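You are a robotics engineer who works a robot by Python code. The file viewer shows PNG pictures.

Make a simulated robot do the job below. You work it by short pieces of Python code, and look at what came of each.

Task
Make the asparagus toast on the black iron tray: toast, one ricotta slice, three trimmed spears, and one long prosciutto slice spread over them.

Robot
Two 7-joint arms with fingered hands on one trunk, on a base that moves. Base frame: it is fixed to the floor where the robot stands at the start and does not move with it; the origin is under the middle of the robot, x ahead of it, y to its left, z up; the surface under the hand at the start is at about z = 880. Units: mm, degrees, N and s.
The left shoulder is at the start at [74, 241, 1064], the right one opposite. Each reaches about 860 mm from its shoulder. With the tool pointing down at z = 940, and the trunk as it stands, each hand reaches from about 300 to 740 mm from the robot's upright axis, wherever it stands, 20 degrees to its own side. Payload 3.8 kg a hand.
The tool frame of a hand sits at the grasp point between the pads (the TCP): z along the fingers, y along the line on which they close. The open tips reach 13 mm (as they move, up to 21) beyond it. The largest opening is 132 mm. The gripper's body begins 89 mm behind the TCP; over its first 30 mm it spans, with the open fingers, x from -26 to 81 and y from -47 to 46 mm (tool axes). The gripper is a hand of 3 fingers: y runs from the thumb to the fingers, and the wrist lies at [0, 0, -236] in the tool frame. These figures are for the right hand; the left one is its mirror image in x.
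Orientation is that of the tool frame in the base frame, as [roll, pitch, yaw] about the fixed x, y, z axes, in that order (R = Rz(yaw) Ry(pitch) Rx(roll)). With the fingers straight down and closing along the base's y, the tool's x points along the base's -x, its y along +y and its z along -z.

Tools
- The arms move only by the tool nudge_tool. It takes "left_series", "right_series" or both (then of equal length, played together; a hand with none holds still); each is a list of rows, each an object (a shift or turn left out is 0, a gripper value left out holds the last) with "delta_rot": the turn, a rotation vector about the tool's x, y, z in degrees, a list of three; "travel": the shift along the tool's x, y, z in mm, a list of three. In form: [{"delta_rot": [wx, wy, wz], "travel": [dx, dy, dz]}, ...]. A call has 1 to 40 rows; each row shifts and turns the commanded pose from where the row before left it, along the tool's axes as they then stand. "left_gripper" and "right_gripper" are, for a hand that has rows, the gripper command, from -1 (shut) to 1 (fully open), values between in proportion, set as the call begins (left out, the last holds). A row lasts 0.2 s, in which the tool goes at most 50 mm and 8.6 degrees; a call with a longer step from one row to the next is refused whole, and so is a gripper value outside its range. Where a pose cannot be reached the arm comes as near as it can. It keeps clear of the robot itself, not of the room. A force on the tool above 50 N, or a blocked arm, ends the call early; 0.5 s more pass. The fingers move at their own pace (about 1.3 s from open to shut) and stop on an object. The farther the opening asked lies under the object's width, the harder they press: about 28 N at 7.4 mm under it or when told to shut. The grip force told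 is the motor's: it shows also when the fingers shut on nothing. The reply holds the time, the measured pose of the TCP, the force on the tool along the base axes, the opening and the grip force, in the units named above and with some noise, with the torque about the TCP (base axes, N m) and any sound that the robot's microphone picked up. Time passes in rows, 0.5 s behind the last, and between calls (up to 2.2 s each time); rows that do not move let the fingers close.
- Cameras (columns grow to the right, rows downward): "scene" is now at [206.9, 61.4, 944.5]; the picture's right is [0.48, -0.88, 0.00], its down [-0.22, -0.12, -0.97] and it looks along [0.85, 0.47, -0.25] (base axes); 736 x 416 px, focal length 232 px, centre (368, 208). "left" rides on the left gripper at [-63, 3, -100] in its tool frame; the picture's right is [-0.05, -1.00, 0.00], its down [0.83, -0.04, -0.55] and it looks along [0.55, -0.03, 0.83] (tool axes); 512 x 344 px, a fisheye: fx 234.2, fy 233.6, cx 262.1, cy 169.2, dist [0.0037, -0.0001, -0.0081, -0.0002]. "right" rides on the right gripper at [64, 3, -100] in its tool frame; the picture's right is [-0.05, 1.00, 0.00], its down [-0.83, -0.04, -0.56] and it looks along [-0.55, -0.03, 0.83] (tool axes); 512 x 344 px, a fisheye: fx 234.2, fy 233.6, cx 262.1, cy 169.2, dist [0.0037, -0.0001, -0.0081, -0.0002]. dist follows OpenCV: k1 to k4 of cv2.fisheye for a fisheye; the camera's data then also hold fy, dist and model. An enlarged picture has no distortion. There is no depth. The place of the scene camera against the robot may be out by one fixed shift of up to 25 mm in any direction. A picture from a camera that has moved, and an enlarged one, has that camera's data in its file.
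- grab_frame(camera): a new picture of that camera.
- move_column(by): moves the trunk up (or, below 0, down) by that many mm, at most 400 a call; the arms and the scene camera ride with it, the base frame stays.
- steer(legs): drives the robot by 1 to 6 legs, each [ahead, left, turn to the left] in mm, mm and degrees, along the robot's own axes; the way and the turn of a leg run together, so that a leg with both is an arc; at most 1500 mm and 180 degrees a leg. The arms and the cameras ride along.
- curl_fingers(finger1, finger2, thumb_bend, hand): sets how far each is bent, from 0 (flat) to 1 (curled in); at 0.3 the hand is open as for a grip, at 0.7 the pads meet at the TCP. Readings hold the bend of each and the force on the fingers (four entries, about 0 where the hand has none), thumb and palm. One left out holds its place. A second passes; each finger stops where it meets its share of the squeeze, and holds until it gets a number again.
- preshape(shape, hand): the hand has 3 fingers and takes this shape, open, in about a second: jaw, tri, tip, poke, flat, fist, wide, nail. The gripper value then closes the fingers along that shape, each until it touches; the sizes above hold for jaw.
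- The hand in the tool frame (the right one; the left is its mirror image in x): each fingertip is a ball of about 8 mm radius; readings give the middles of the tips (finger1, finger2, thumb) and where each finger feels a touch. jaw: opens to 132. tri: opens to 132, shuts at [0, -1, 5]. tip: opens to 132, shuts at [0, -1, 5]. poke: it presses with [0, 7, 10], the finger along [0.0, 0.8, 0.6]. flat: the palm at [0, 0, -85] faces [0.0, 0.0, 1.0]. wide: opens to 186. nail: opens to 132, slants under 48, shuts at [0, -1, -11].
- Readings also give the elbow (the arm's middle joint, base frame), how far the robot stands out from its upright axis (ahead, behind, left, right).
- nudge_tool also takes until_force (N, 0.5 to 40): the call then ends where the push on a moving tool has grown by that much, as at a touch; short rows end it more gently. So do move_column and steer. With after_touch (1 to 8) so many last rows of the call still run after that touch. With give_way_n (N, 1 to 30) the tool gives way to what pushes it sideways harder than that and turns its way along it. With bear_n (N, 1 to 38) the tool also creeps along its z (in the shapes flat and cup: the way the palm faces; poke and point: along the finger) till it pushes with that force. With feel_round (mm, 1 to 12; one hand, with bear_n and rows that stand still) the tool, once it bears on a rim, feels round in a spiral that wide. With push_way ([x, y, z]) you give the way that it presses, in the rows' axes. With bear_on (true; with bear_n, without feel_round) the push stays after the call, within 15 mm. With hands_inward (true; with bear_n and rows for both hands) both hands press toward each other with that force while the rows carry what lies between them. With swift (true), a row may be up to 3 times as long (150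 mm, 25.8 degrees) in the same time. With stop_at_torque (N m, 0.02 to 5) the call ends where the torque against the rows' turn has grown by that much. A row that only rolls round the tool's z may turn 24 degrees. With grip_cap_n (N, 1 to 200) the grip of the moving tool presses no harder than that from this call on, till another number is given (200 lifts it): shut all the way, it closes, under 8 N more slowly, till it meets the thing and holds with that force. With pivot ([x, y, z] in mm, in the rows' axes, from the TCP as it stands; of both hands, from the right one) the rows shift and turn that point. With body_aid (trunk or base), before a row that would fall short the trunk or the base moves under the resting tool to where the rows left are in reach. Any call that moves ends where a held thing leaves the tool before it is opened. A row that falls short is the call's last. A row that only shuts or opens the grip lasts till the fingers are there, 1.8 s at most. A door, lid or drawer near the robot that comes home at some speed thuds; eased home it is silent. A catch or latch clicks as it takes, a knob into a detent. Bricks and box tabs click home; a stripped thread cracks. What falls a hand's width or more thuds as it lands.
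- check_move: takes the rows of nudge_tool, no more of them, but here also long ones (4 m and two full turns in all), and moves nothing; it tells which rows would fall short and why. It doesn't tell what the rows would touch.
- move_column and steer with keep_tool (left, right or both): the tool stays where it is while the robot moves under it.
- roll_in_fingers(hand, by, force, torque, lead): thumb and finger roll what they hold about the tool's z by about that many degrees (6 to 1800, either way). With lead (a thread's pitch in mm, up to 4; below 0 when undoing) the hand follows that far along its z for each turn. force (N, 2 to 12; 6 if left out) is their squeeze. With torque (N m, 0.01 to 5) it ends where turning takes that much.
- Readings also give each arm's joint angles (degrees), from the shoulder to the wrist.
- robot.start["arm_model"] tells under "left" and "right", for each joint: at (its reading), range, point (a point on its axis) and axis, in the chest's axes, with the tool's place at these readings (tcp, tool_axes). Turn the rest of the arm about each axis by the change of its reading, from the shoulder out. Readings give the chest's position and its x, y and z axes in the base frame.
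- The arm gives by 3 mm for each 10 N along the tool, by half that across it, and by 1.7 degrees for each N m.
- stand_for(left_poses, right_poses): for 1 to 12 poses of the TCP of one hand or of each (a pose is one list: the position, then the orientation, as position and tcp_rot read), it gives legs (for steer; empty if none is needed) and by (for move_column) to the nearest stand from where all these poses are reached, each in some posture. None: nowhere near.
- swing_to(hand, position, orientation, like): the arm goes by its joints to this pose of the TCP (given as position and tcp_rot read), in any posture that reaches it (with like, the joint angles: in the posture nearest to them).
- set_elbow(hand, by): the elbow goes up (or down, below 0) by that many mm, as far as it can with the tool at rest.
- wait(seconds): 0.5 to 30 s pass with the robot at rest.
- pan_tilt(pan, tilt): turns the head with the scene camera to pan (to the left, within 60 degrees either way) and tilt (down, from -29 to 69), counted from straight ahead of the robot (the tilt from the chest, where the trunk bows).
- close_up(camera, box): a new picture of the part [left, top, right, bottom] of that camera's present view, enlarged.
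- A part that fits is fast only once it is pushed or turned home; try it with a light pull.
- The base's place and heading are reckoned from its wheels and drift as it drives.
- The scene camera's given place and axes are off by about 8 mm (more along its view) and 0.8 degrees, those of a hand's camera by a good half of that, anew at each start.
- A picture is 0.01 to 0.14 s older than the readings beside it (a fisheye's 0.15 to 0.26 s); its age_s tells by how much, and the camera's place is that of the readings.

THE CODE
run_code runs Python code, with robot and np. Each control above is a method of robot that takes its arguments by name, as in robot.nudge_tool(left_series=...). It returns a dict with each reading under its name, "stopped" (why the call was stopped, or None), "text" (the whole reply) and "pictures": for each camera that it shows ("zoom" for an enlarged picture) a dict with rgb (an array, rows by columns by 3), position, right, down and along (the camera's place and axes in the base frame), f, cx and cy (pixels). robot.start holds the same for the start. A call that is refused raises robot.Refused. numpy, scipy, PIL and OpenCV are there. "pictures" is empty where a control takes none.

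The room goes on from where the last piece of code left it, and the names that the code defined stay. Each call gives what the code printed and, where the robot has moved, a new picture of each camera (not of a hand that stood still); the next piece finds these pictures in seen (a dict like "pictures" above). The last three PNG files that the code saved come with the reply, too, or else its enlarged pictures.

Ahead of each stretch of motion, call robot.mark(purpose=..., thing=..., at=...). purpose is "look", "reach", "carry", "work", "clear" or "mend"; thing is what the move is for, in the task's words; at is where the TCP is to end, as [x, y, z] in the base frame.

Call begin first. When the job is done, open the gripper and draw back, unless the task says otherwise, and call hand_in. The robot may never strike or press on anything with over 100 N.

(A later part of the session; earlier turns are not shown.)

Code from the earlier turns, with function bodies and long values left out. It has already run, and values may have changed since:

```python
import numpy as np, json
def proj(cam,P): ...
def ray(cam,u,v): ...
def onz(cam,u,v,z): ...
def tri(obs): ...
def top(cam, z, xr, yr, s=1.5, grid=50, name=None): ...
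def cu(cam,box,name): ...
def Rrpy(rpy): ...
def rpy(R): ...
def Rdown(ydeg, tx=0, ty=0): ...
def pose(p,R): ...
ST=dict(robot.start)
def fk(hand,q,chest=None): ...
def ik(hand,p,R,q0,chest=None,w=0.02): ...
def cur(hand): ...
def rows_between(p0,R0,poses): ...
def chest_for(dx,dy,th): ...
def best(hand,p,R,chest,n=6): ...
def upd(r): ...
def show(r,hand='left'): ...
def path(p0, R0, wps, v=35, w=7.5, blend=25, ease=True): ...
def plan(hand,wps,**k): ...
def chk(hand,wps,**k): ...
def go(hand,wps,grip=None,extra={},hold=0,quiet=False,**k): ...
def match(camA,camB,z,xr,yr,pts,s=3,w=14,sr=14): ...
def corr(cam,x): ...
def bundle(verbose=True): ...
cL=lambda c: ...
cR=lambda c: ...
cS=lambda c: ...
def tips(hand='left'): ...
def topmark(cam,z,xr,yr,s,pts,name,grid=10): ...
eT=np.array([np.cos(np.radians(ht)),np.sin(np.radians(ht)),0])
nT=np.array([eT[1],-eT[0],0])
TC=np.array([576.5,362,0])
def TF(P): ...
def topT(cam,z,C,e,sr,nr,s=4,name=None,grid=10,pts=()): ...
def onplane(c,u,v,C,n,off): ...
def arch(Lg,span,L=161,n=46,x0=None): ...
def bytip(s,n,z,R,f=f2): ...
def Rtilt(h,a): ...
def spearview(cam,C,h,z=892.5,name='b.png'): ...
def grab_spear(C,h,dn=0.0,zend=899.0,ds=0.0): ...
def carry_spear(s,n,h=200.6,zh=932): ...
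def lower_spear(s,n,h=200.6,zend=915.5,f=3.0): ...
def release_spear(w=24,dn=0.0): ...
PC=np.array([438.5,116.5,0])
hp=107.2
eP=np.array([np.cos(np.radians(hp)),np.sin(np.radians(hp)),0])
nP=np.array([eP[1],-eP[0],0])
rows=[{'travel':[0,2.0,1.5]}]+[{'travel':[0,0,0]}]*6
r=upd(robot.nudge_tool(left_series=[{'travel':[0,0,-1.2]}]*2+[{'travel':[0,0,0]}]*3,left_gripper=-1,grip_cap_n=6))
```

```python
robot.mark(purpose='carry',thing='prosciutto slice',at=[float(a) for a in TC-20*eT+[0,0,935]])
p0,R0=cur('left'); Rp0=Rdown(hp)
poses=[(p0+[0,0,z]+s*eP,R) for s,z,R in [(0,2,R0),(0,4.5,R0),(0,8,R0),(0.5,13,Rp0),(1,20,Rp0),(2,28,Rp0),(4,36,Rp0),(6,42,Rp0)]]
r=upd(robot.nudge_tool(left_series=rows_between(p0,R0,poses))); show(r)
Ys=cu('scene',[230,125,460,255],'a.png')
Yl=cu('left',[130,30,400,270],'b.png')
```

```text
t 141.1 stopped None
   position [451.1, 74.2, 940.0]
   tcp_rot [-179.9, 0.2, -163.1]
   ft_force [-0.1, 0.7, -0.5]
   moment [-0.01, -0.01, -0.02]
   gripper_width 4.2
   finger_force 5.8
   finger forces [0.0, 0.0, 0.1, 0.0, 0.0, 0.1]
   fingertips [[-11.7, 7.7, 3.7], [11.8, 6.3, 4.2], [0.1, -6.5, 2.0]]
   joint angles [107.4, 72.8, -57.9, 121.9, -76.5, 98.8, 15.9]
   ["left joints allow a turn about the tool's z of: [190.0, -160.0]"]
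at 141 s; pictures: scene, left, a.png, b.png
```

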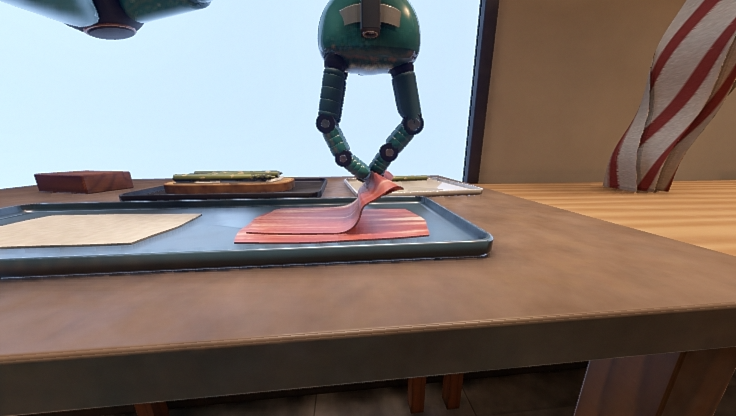

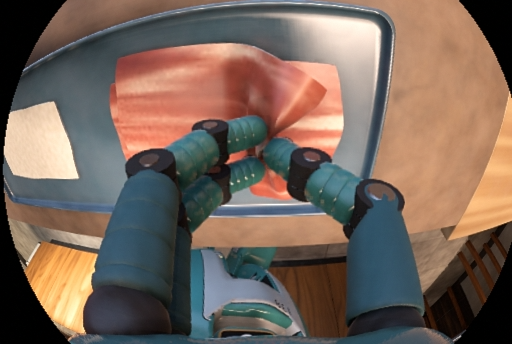

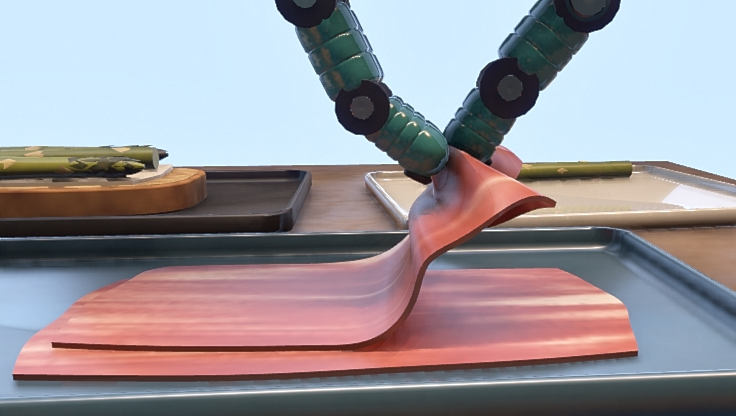

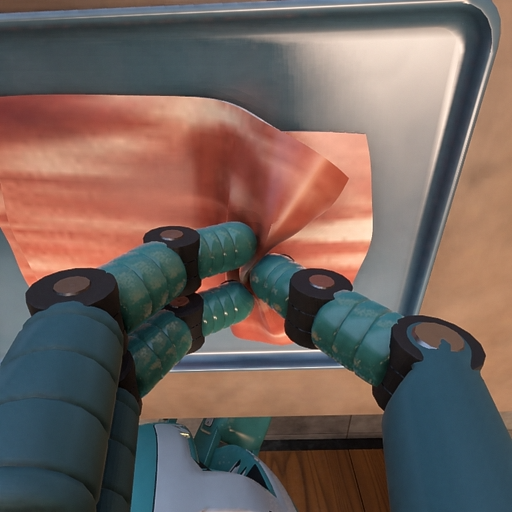

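```python
p0,R0=cur('left'); Rt=Rdown(110.8)
wp=[(p0+[0,0,55]+35*eP,Rp0),(p0+[0,0,118]+88*eP,Rp0),(TC+88*eT+1*nT+[0,0,1072],Rt)]
r=chk('left',wp,v=18,blend=30)
if 'every row' in r['text']:
    r=go('left',wp,v=18,blend=30,hold=2)
    Ys=cu('scene',[60,40,300,215],'a.png')
    Yl=cu('left',[140,0,420,260],'b.png')
    Yr=cu('right',[400,90,512,230],'c.png')
```

```text
27 every row is in reach
left fingertips at the last pose, as now bent (base frame): [[556.0, 457.0, 1070.0], [534.0, 447.0, 1070.0], [550.0, 439.0, 1072.0]]
t 147.1 stopped None
   position [545.1, 445.6, 1074.3]
   tcp_rot [179.6, 0.1, -159.1]
   ft_force [0.8, 0.4, 0.1]
   moment [0.01, -0.01, -0.01]
   gripper_width 4.2
   finger_force 5.9
   finger forces [0.0, 0.1, 0.1, 0.0, 0.0, 0.0]
   fingertips [[-12.2, 7.3, 4.0], [11.8, 6.3, 4.2], [0.1, -6.5, 2.0]]
   joint angles [113.8, 106.2, -63.0, 76.9, -79.5, 115.1, -54.8]
   ["left joints allow a turn about the tool's z of: [110.0, -220.0]"]
at 148 s; pictures: scene, left, a.png, b.png, c.png
```

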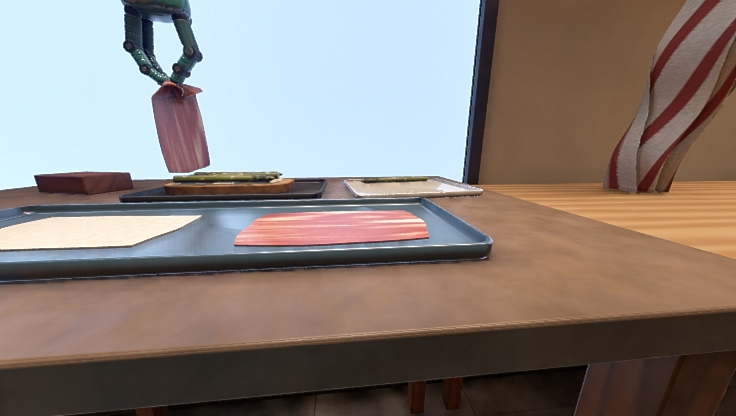

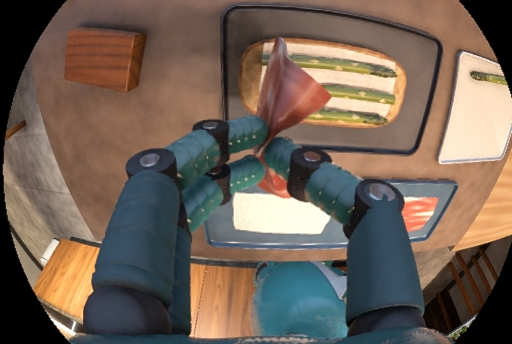

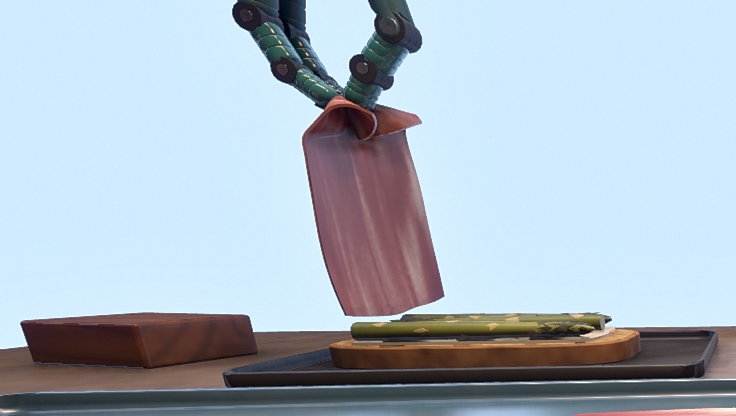

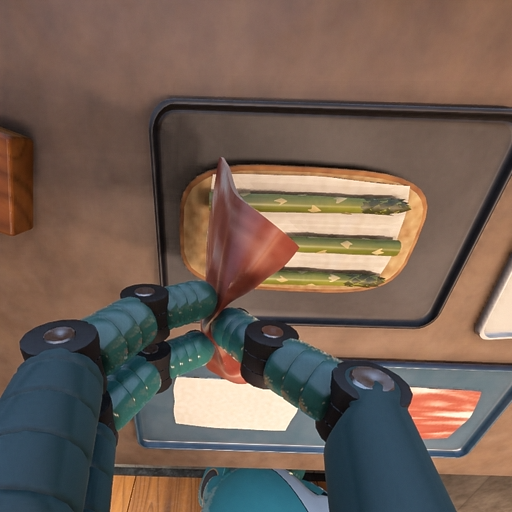

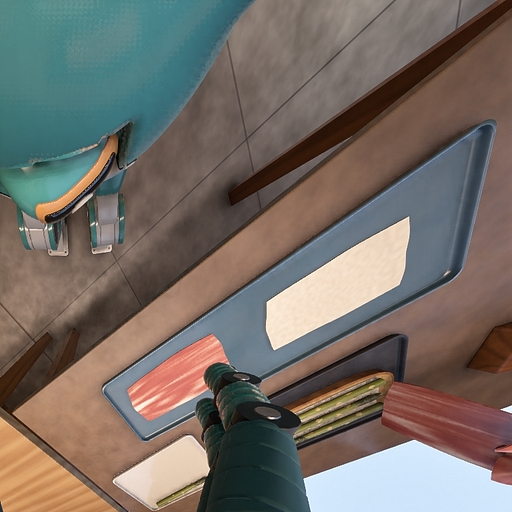

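```python
for nm,o in dict(far=[(cL(Yl),222,158),(cS(Ys),443,296),(cR(Yr),380,425)],near=[(cS(Ys),346,315),(cR(Yr),393,382)],flapfar=[(cL(Yl),298,248),(cS(Ys),421,122)]).items():
    P,e=tri(o); print(nm,TF(P),np.round(e,1))
print(TF(cur('left')[0]))
Ys2=cu('scene',[120,60,240,200],'a.png')
Yl2=cu('left',[220,20,420,150],'b.png')
topT(cL(Yl2),909,TC,eT,(-130,130),(-80,80),name='c.png');
```

```text
far [ 83.6  60.  927.7] [5.4 3.8 3.5]
near [ 94.2 -37.  922.9] [0.5 0.5]
flapfar [  60.9   31.6 1064.3] [0.8 0.8]
[ 8.9300e+01 -9.0000e-01  1.0743e+03]
at 150 s; pictures: a.png, b.png, c.png
```

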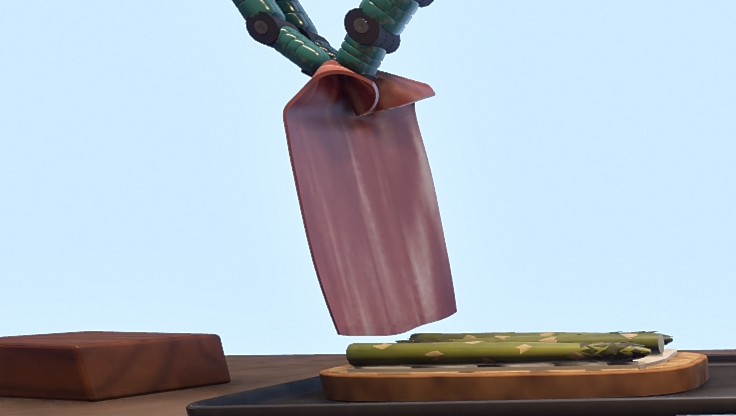

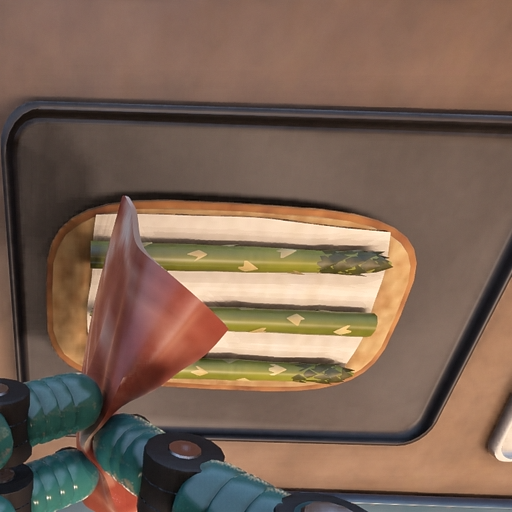

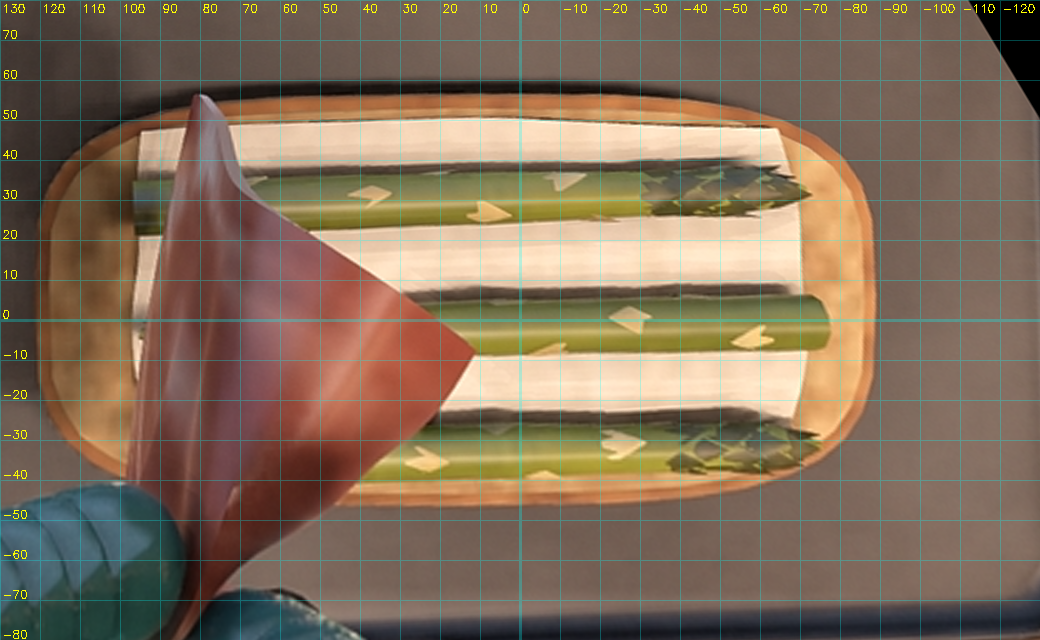

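```python
Yr2=cu('right',[470,170,512,235],'a.png')
Ys3=cu('scene',[145,65,215,115],'b.png')
Yl3=cu('left',[220,120,340,230],'c.png')
for n in (-30,-40,-50): 
    P=onplane(cS(Ys2),357,115,TC,nT,n); print(TF(P),proj(cR(Yr2),P).round(),proj(cL(Yl3),P).round())
```

```text
[  67.7  -30.  1039.7] [526. 141.] [317. 229.]
[  61.2  -40.  1037.8] [499. 128.] [344. 272.]
[  54.7  -50.  1036. ] [471. 115.] [369. 312.]
at 150 s; pictures: a.png, b.png, c.png
```

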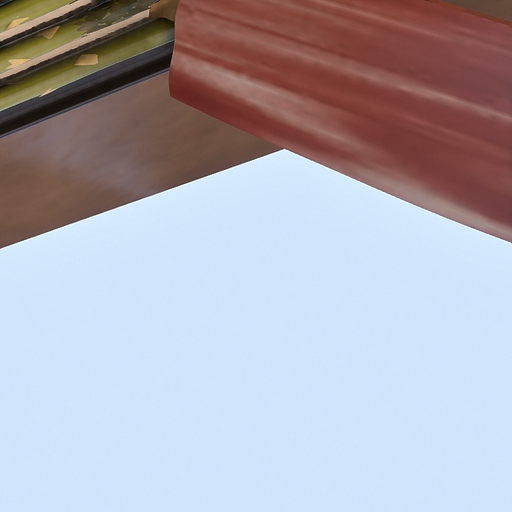

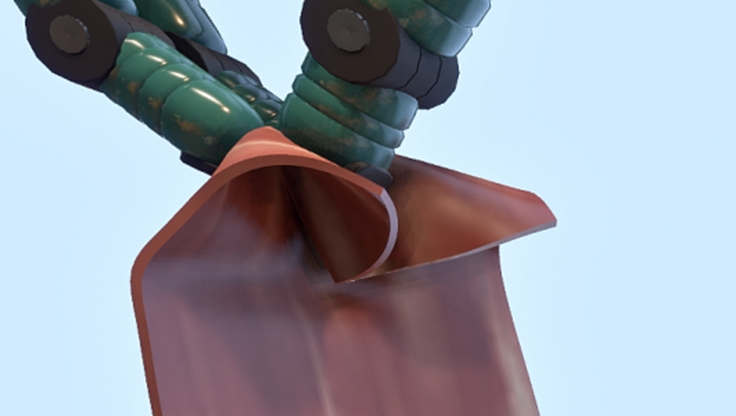

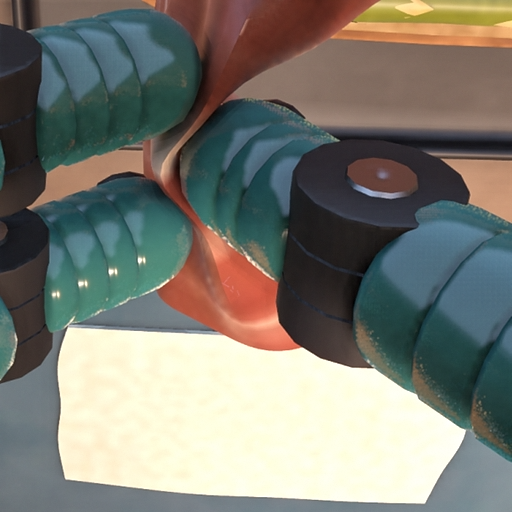

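```python
seq=[(91,-4,1075,114),(93,-8,1074.5,117.5),(94.5,-11,1073,120),(93,-12,1069.5,120.5),(85,-12,1065.5,120.5),(74,-11.5,1059,120.5),(61,-10.5,1049,120),(46,-9,1036,119.5),(30,-7.5,1021,119),(14,-6,1005,118.5),(-1,-4.5,989,118),(-15,-3,974,117),(-27,-2,961,116),(-35,-1.5,952,115.5),(-39,-1,948,115)]
p0,R0=cur('left')
poses=[(TC+s*eT+n*nT+[0,0,z],Rdown(h)) for s,n,z,h in seq]
rows=rows_between(p0,R0,poses)
r=robot.check_move(left_series=rows); print(r['text'])
if 'every row' in r['text']:
    r=upd(robot.nudge_tool(left_series=rows)); show(r); print(TF(cur('left')[0]))
    Ys=cu('scene',[150,125,320,221],'a.png')
    Yl=cu('left',[70,10,420,270],'b.png')
    topT(cL(Yl),917,TC,eT,(-130,130),(-80,80),name='c.png',pts=tips());
```

```text
every row is in reach
left fingertips at the last pose, as now bent (base frame): [[599.0, 335.0, 944.0], [577.0, 325.0, 944.0], [594.0, 318.0, 946.0]]
t 153.4 stopped None
   position [592.1, 323.8, 948.4]
   tcp_rot [-179.9, -0.4, -155.0]
   ft_force [-0.1, -0.2, 0.2]
   moment [0.03, 0.0, 0.0]
   gripper_width 4.2
   finger_force 5.1
   finger forces [0.0, 0.0, 0.1, 0.0, 0.0, 0.0]
   fingertips [[-12.2, 7.3, 4.0], [11.8, 6.3, 4.2], [0.1, -6.5, 2.0]]
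   joint angles [109.5, 97.3, -74.9, 90.3, -75.9, 94.0, -32.5]
   ["left joints allow a turn about the tool's z of: [140.0, -200.0]"]
[-41.2   1.6 948.4]
at 153 s; pictures: scene, left, a.png, b.png, c.png
```

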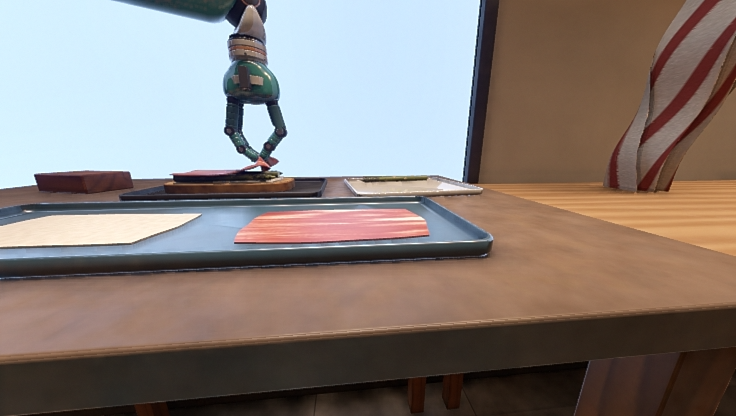

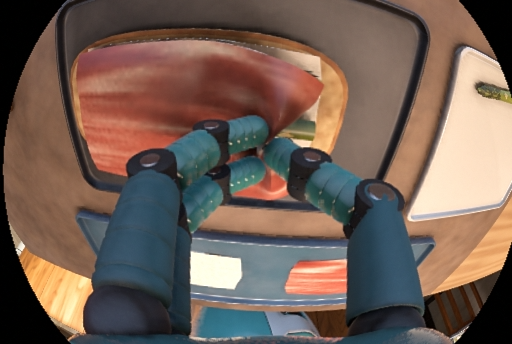

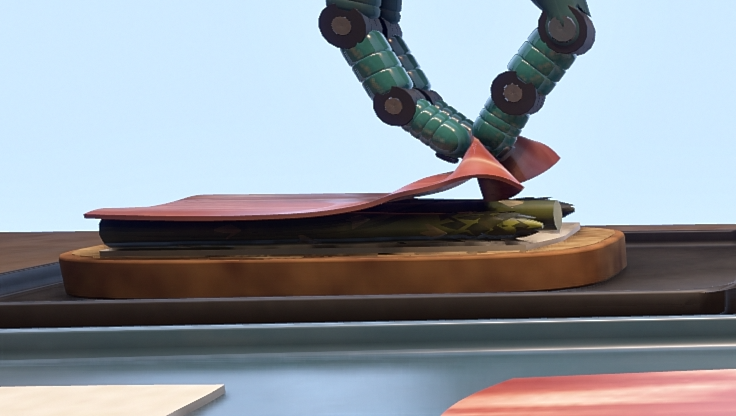

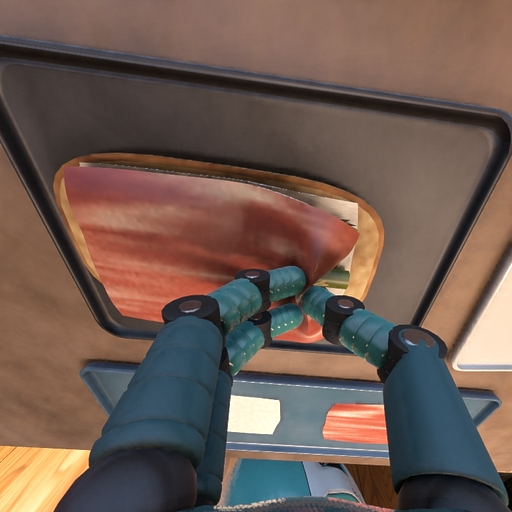

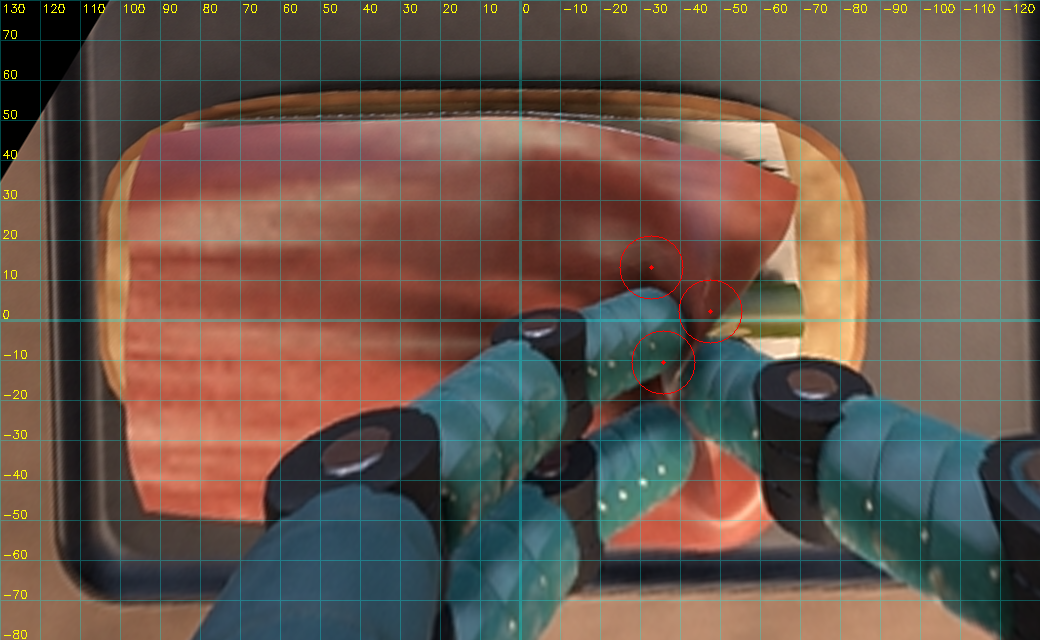

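```python
Ys2=cu('scene',[230,145,300,190],'a.png')
Yl2=cu('left',[230,60,350,200],'b.png')
Yr2=cu('right',[420,120,500,200],'c.png')
for n in (-5,0,5): print(TF(onplane(cS(Ys),487,203,TC,nT,n)))
```

```text
[-45.   -5.  918.2]
[-43.2  -0.  917.8]
[-41.3   5.  917.3]
at 153 s; pictures: a.png, b.png, c.png
```

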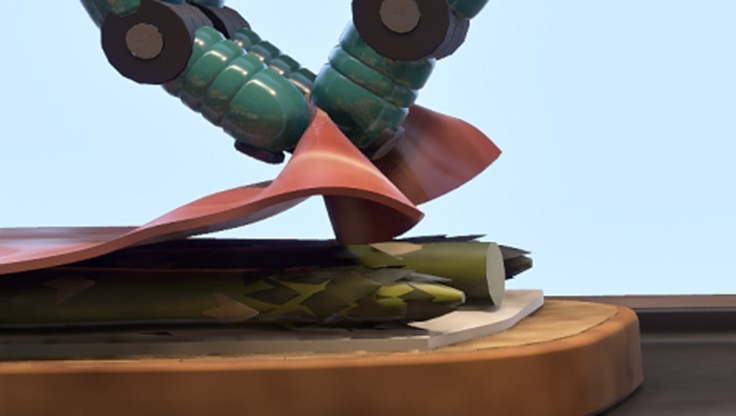

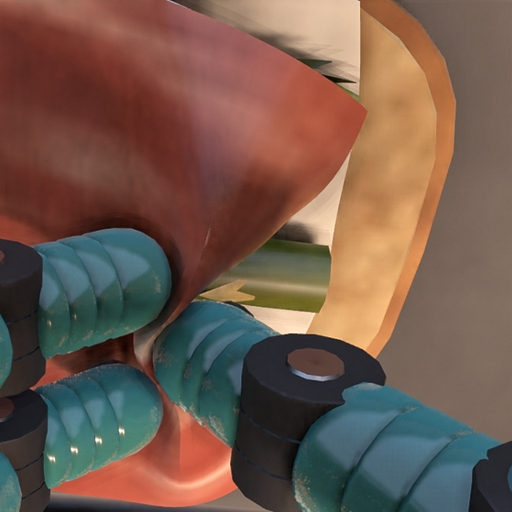

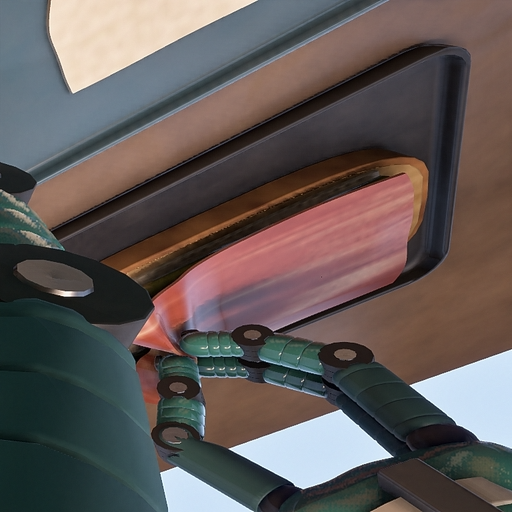

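```python
pp=np.array([0,0,3.0])
seq=[(-41,1.4,946.5,4),(-41,1.2,946.5,11),(-41.5,1,945.5,18),(-42,0.8,944,25),(-42.5,0.6,942,32),(-43,0.5,940,38),(-43.5,0.5,938,42),(-43.5,0.5,936.5,43)]
p0,R0=cur('left')
poses=[bytip(s,n,z,Rtilt(114,a),pp) for s,n,z,a in seq]
rows=rows_between(p0,R0,poses)
r=robot.check_move(left_series=rows); print(r['text'])
if 'every row' in r['text']:
    r=upd(robot.nudge_tool(left_series=rows)); show(r); print([TF(t) for t in tips()])
    Ys2=cu('scene',[210,140,310,200],'a.png')
    Yl2=cu('left',[200,40,380,230],'b.png')
```

```text
every row is in reach
left fingertips at the last pose, as now bent (base frame): [[600.0, 331.0, 931.0], [578.0, 321.0, 931.0], [593.0, 318.0, 942.0]]
t 155.5 stopped None
   position [591.0, 323.7, 939.3]
   tcp_rot [-136.6, 0.5, -156.0]
   ft_force [0.8, -0.5, -0.5]
   moment [-0.02, 0.01, -0.02]
   gripper_width 4.0
   finger_force 6.1
   finger forces [0.1, 0.1, 0.1, 0.0, 0.0, 0.1]
   fingertips [[-12.2, 7.3, 4.0], [11.8, 6.3, 4.2], [-0.3, -8.5, 2.7]]
   joint angles [96.9, 116.3, -84.2, 94.0, -30.1, 55.7, -72.0]
   ["left joints allow a turn about the tool's z of: [100.0, -240.0]"]
[array([-37.5,  12.6, 931.5]), array([-40.1, -11.3, 931.8]), array([-48.9,   1.4, 943.2])]
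at 155 s; pictures: scene, left, a.png, b.png
```

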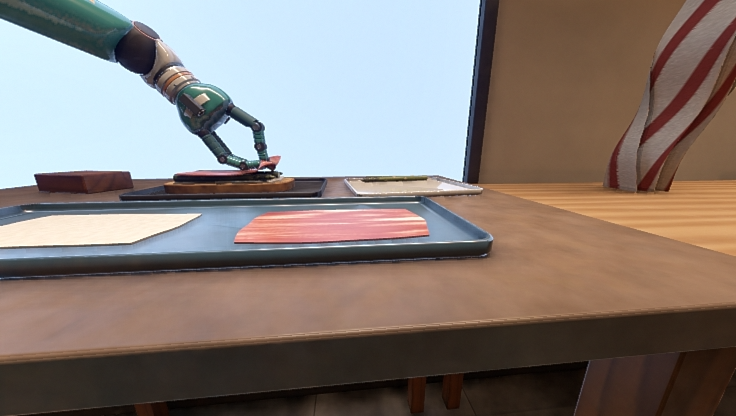

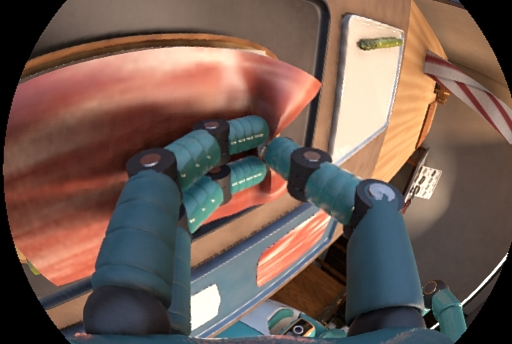

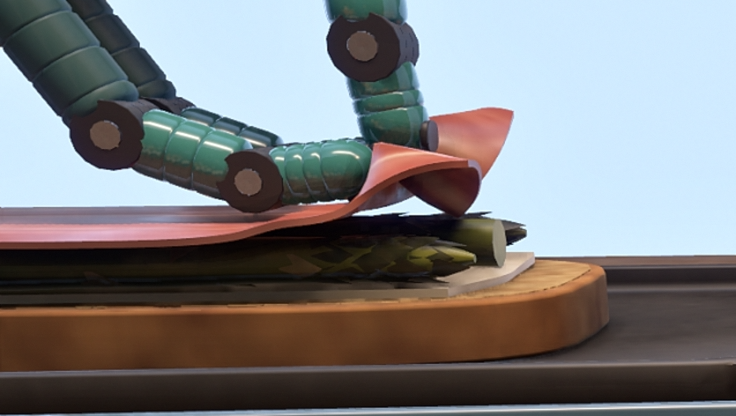

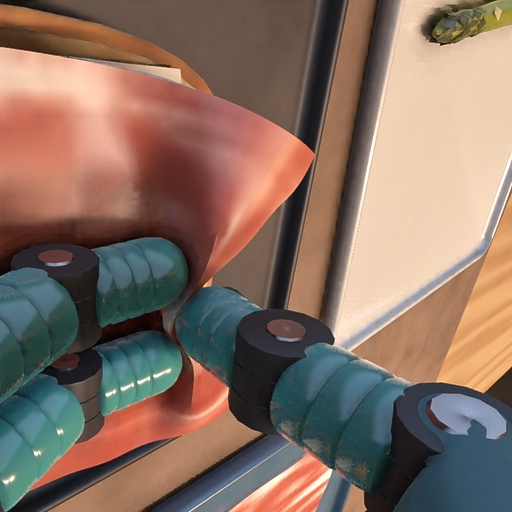

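```python
p0,R0=cur('left')
robot.mark(purpose='clear',thing='prosciutto slice',at=[float(a) for a in p0+[0,0,40]+8*eT])
poses=[(p0+[0,0,z]+s*eT,R0) for s,z in [(-2,3.5),(-2,6),(0,10),(3,18),(6,29),(8,38)]]
r=upd(robot.nudge_tool(left_series=rows_between(p0,R0,poses),left_gripper=18/66-1,grip_cap_n=10)); show(r); print([TF(t) for t in tips()])
Ys2=cu('scene',[150,135,320,221],'a.png')
Yl2=cu('left',[20,0,380,300],'b.png')
Yr2=cu('right',[420,120,500,200],'c.png')
```

```text
t 157.0 stopped None
   position [587.2, 330.3, 976.3]
   tcp_rot [-136.7, 0.5, -156.0]
   ft_force [-0.2, -0.7, 0.3]
   moment [-0.03, 0.03, 0.0]
   gripper_width 17.4
   finger_force 0.1
   finger forces [0.0, 0.0, 0.0, 0.0, 0.1, 0.0]
   fingertips [[-12.8, 17.8, 4.7], [11.4, 17.3, 4.8], [0.2, -17.6, 3.4]]
   joint angles [98.1, 117.8, -79.8, 92.4, -31.8, 61.2, -68.2]
   ["left joints allow a turn about the tool's z of: [100.0, -240.0]"]
[array([-22.8,  11.4, 960.8]), array([-25. , -12.7, 960.8]), array([-48.6,  -0. , 985.9])]
at 157 s; pictures: scene, left, a.png, b.png, c.png
```

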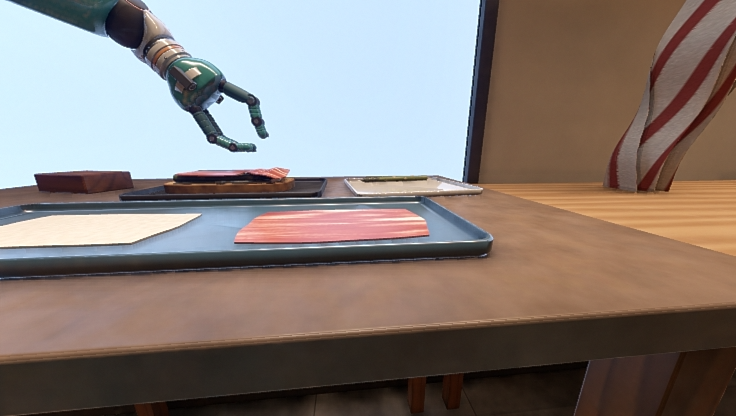

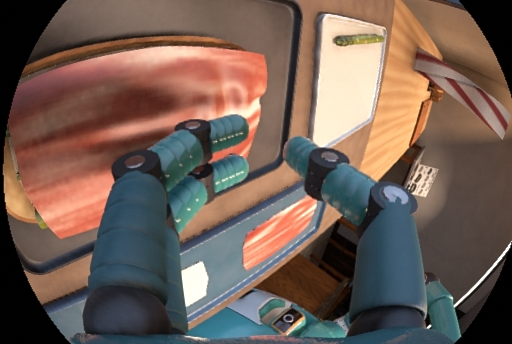

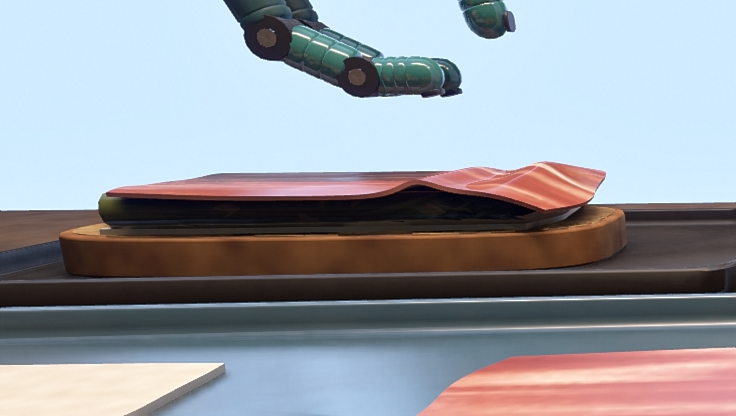

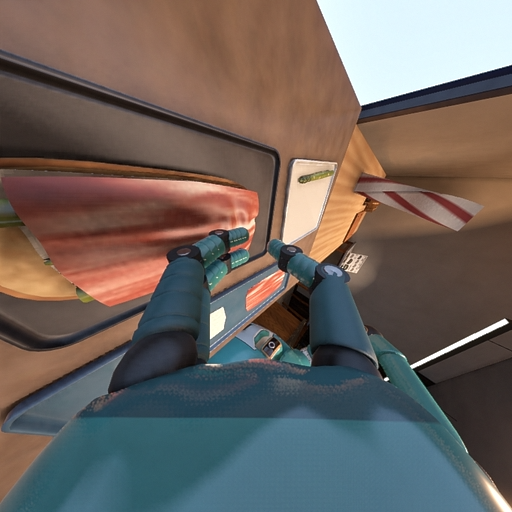

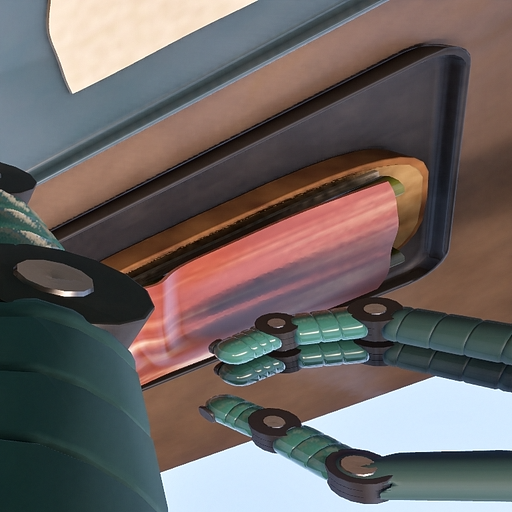

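```python
W=np.array([480,385,1075.])
robot.mark(purpose='clear',thing='prosciutto slice',at=[480,385,1075])
p0,R0=cur('left')
wp=[(p0+[-10,8,45],Rtilt(113,30)),(W,Rtilt(110,6))]
r=chk('left',wp,v=28,w=7)
if 'every row' in r['text']:
    r=go('left',wp,v=28,w=7,grip=1.0)
    Yl=cu('left',[150,0,400,120],'a.png')
    topT(cL(Yl),915,TC,eT,(-150,160),(-100,100),s=3.3,name='b.png',grid=20)
    Ys2=cu('scene',[150,150,320,221],'c.png')
```

```text
8 every row is in reach
left fingertips at the last pose, as now bent (base frame): [[487.0, 405.0, 1069.0], [464.0, 397.0, 1069.0], [487.0, 368.0, 1073.0]]
t 159.1 stopped None
   position [479.9, 386.2, 1075.9]
   tcp_rot [-174.2, -0.4, -160.2]
   ft_force [-0.1, 0.2, -0.5]
   moment [0.0, -0.02, 0.01]
   gripper_width 131.5
   finger_force 0.1
   finger forces [0.0, 0.0, 0.0, 0.0, 0.0, 0.0]
   fingertips [[-11.8, 73.3, 5.2], [12.5, 73.5, 4.8], [0.6, -75.0, 4.7]]
   joint angles [112.4, 117.5, -60.4, 97.7, -64.3, 109.3, -42.0]
   ["left joints allow a turn about the tool's z of: [130.0, -210.0]"]
at 159 s; pictures: scene, left, a.png, b.png, c.png
```

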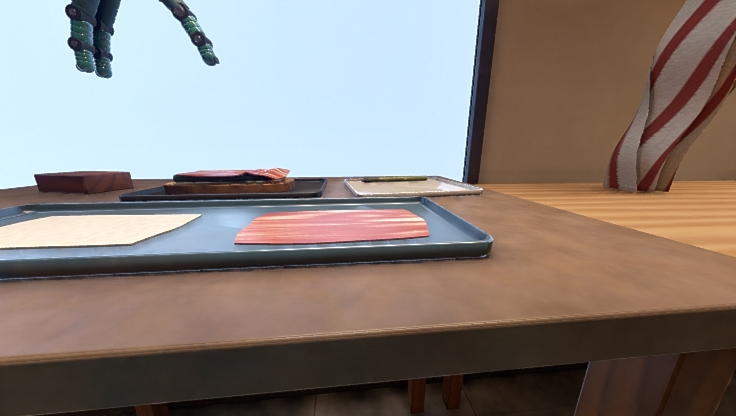

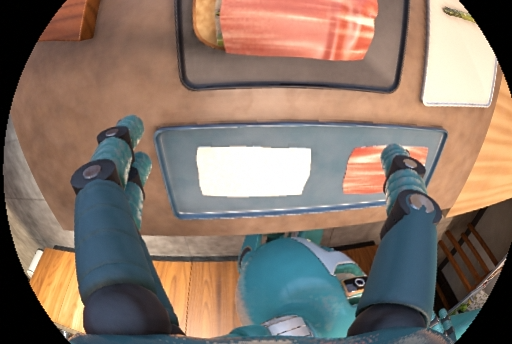

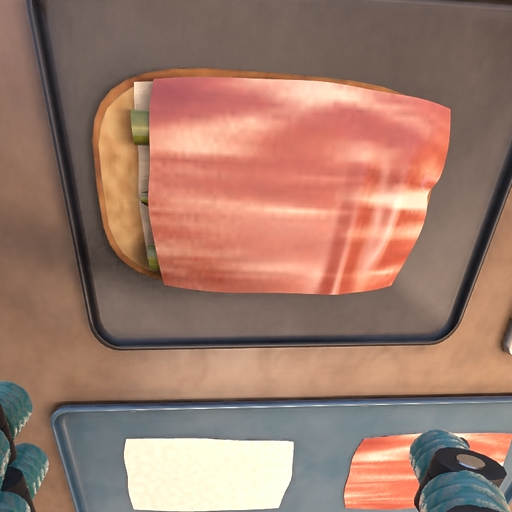

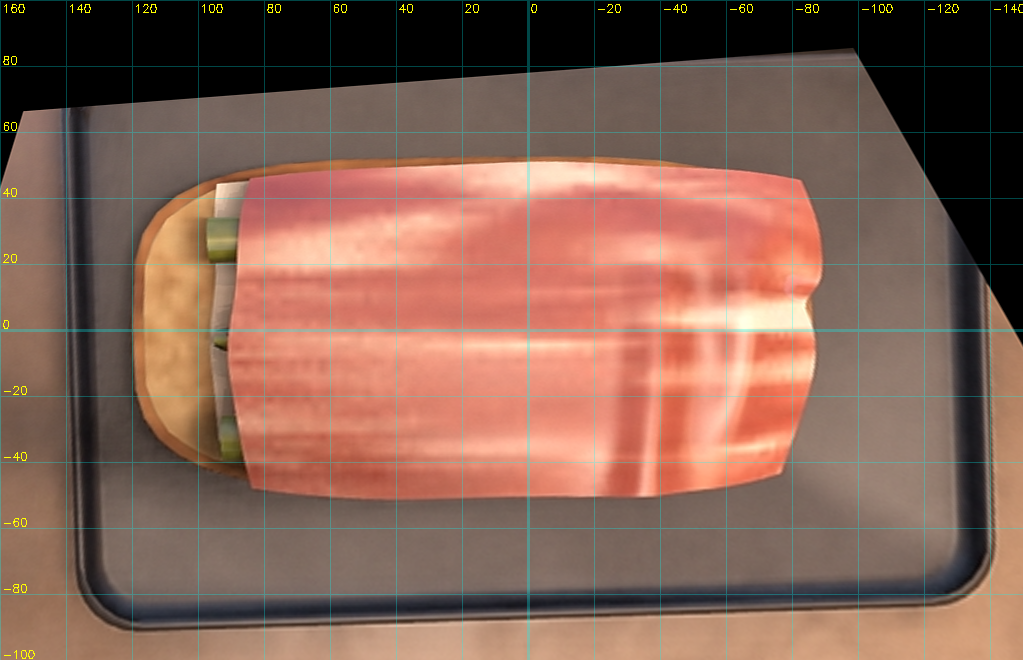

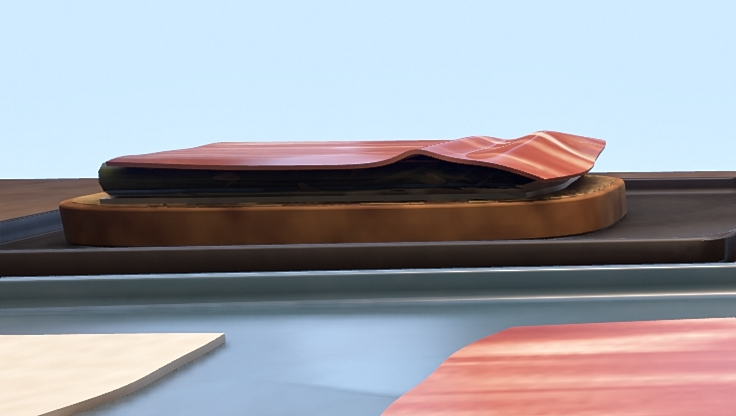

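```python
Ya=cu('scene',[158,160,238,205],'a.png')
Yb=cu('left',[185,0,265,60],'b.png')
Yc=cu('right',[290,20,500,230],'c.png')
im=top(cR(Yc),888,(200,760),(-60,560),1.5,grid=50,name='c.png')
```

```text
at 159 s; pictures: a.png, b.png, c.png
```

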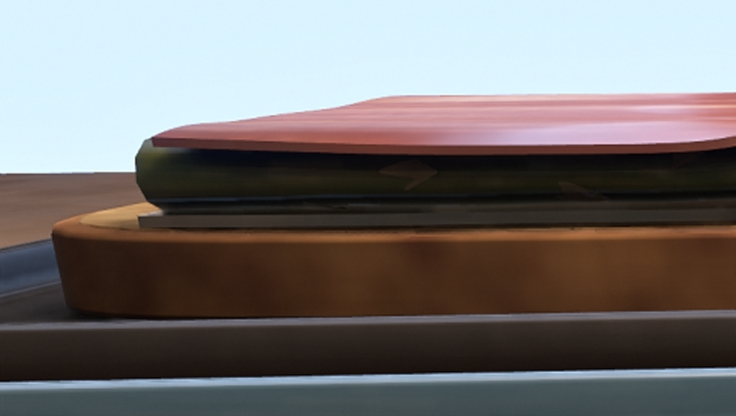

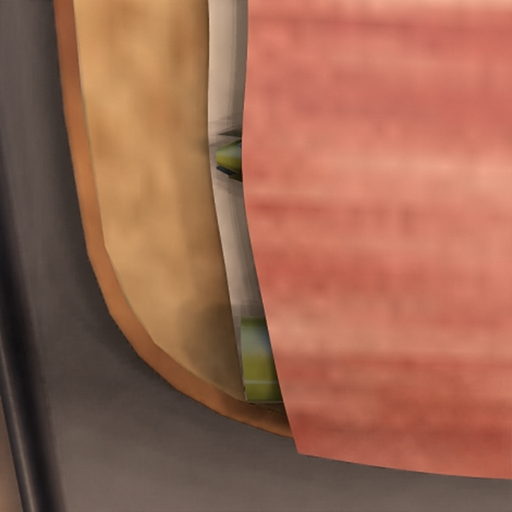

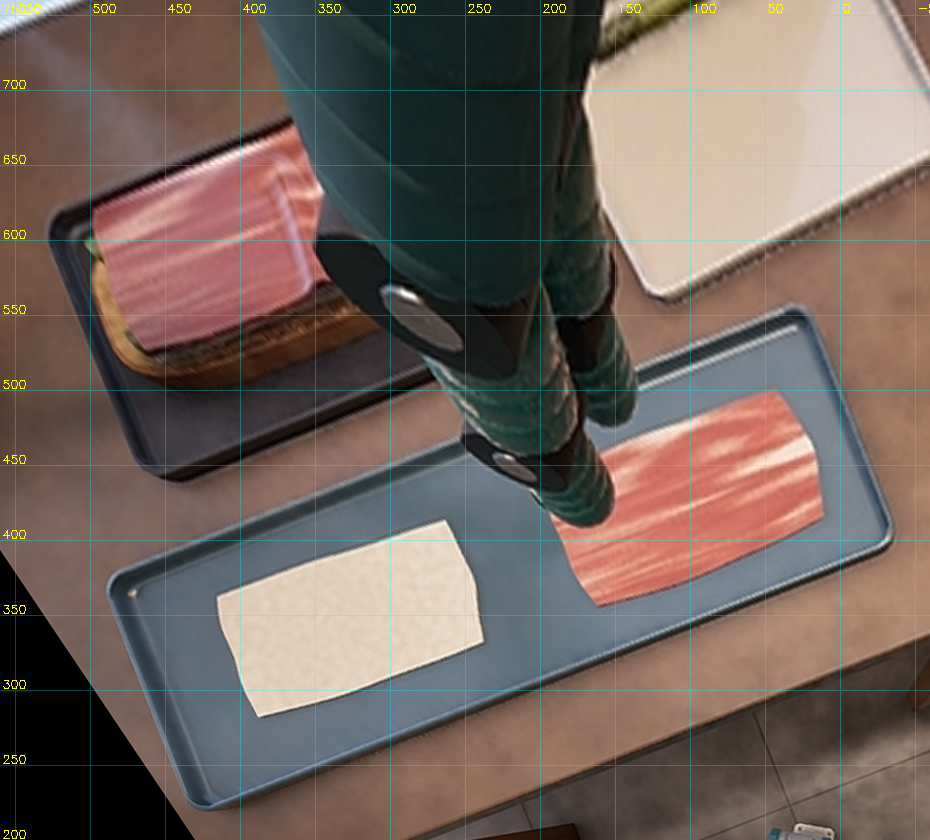

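Request:
hand_in()

```text
Handed in.
```

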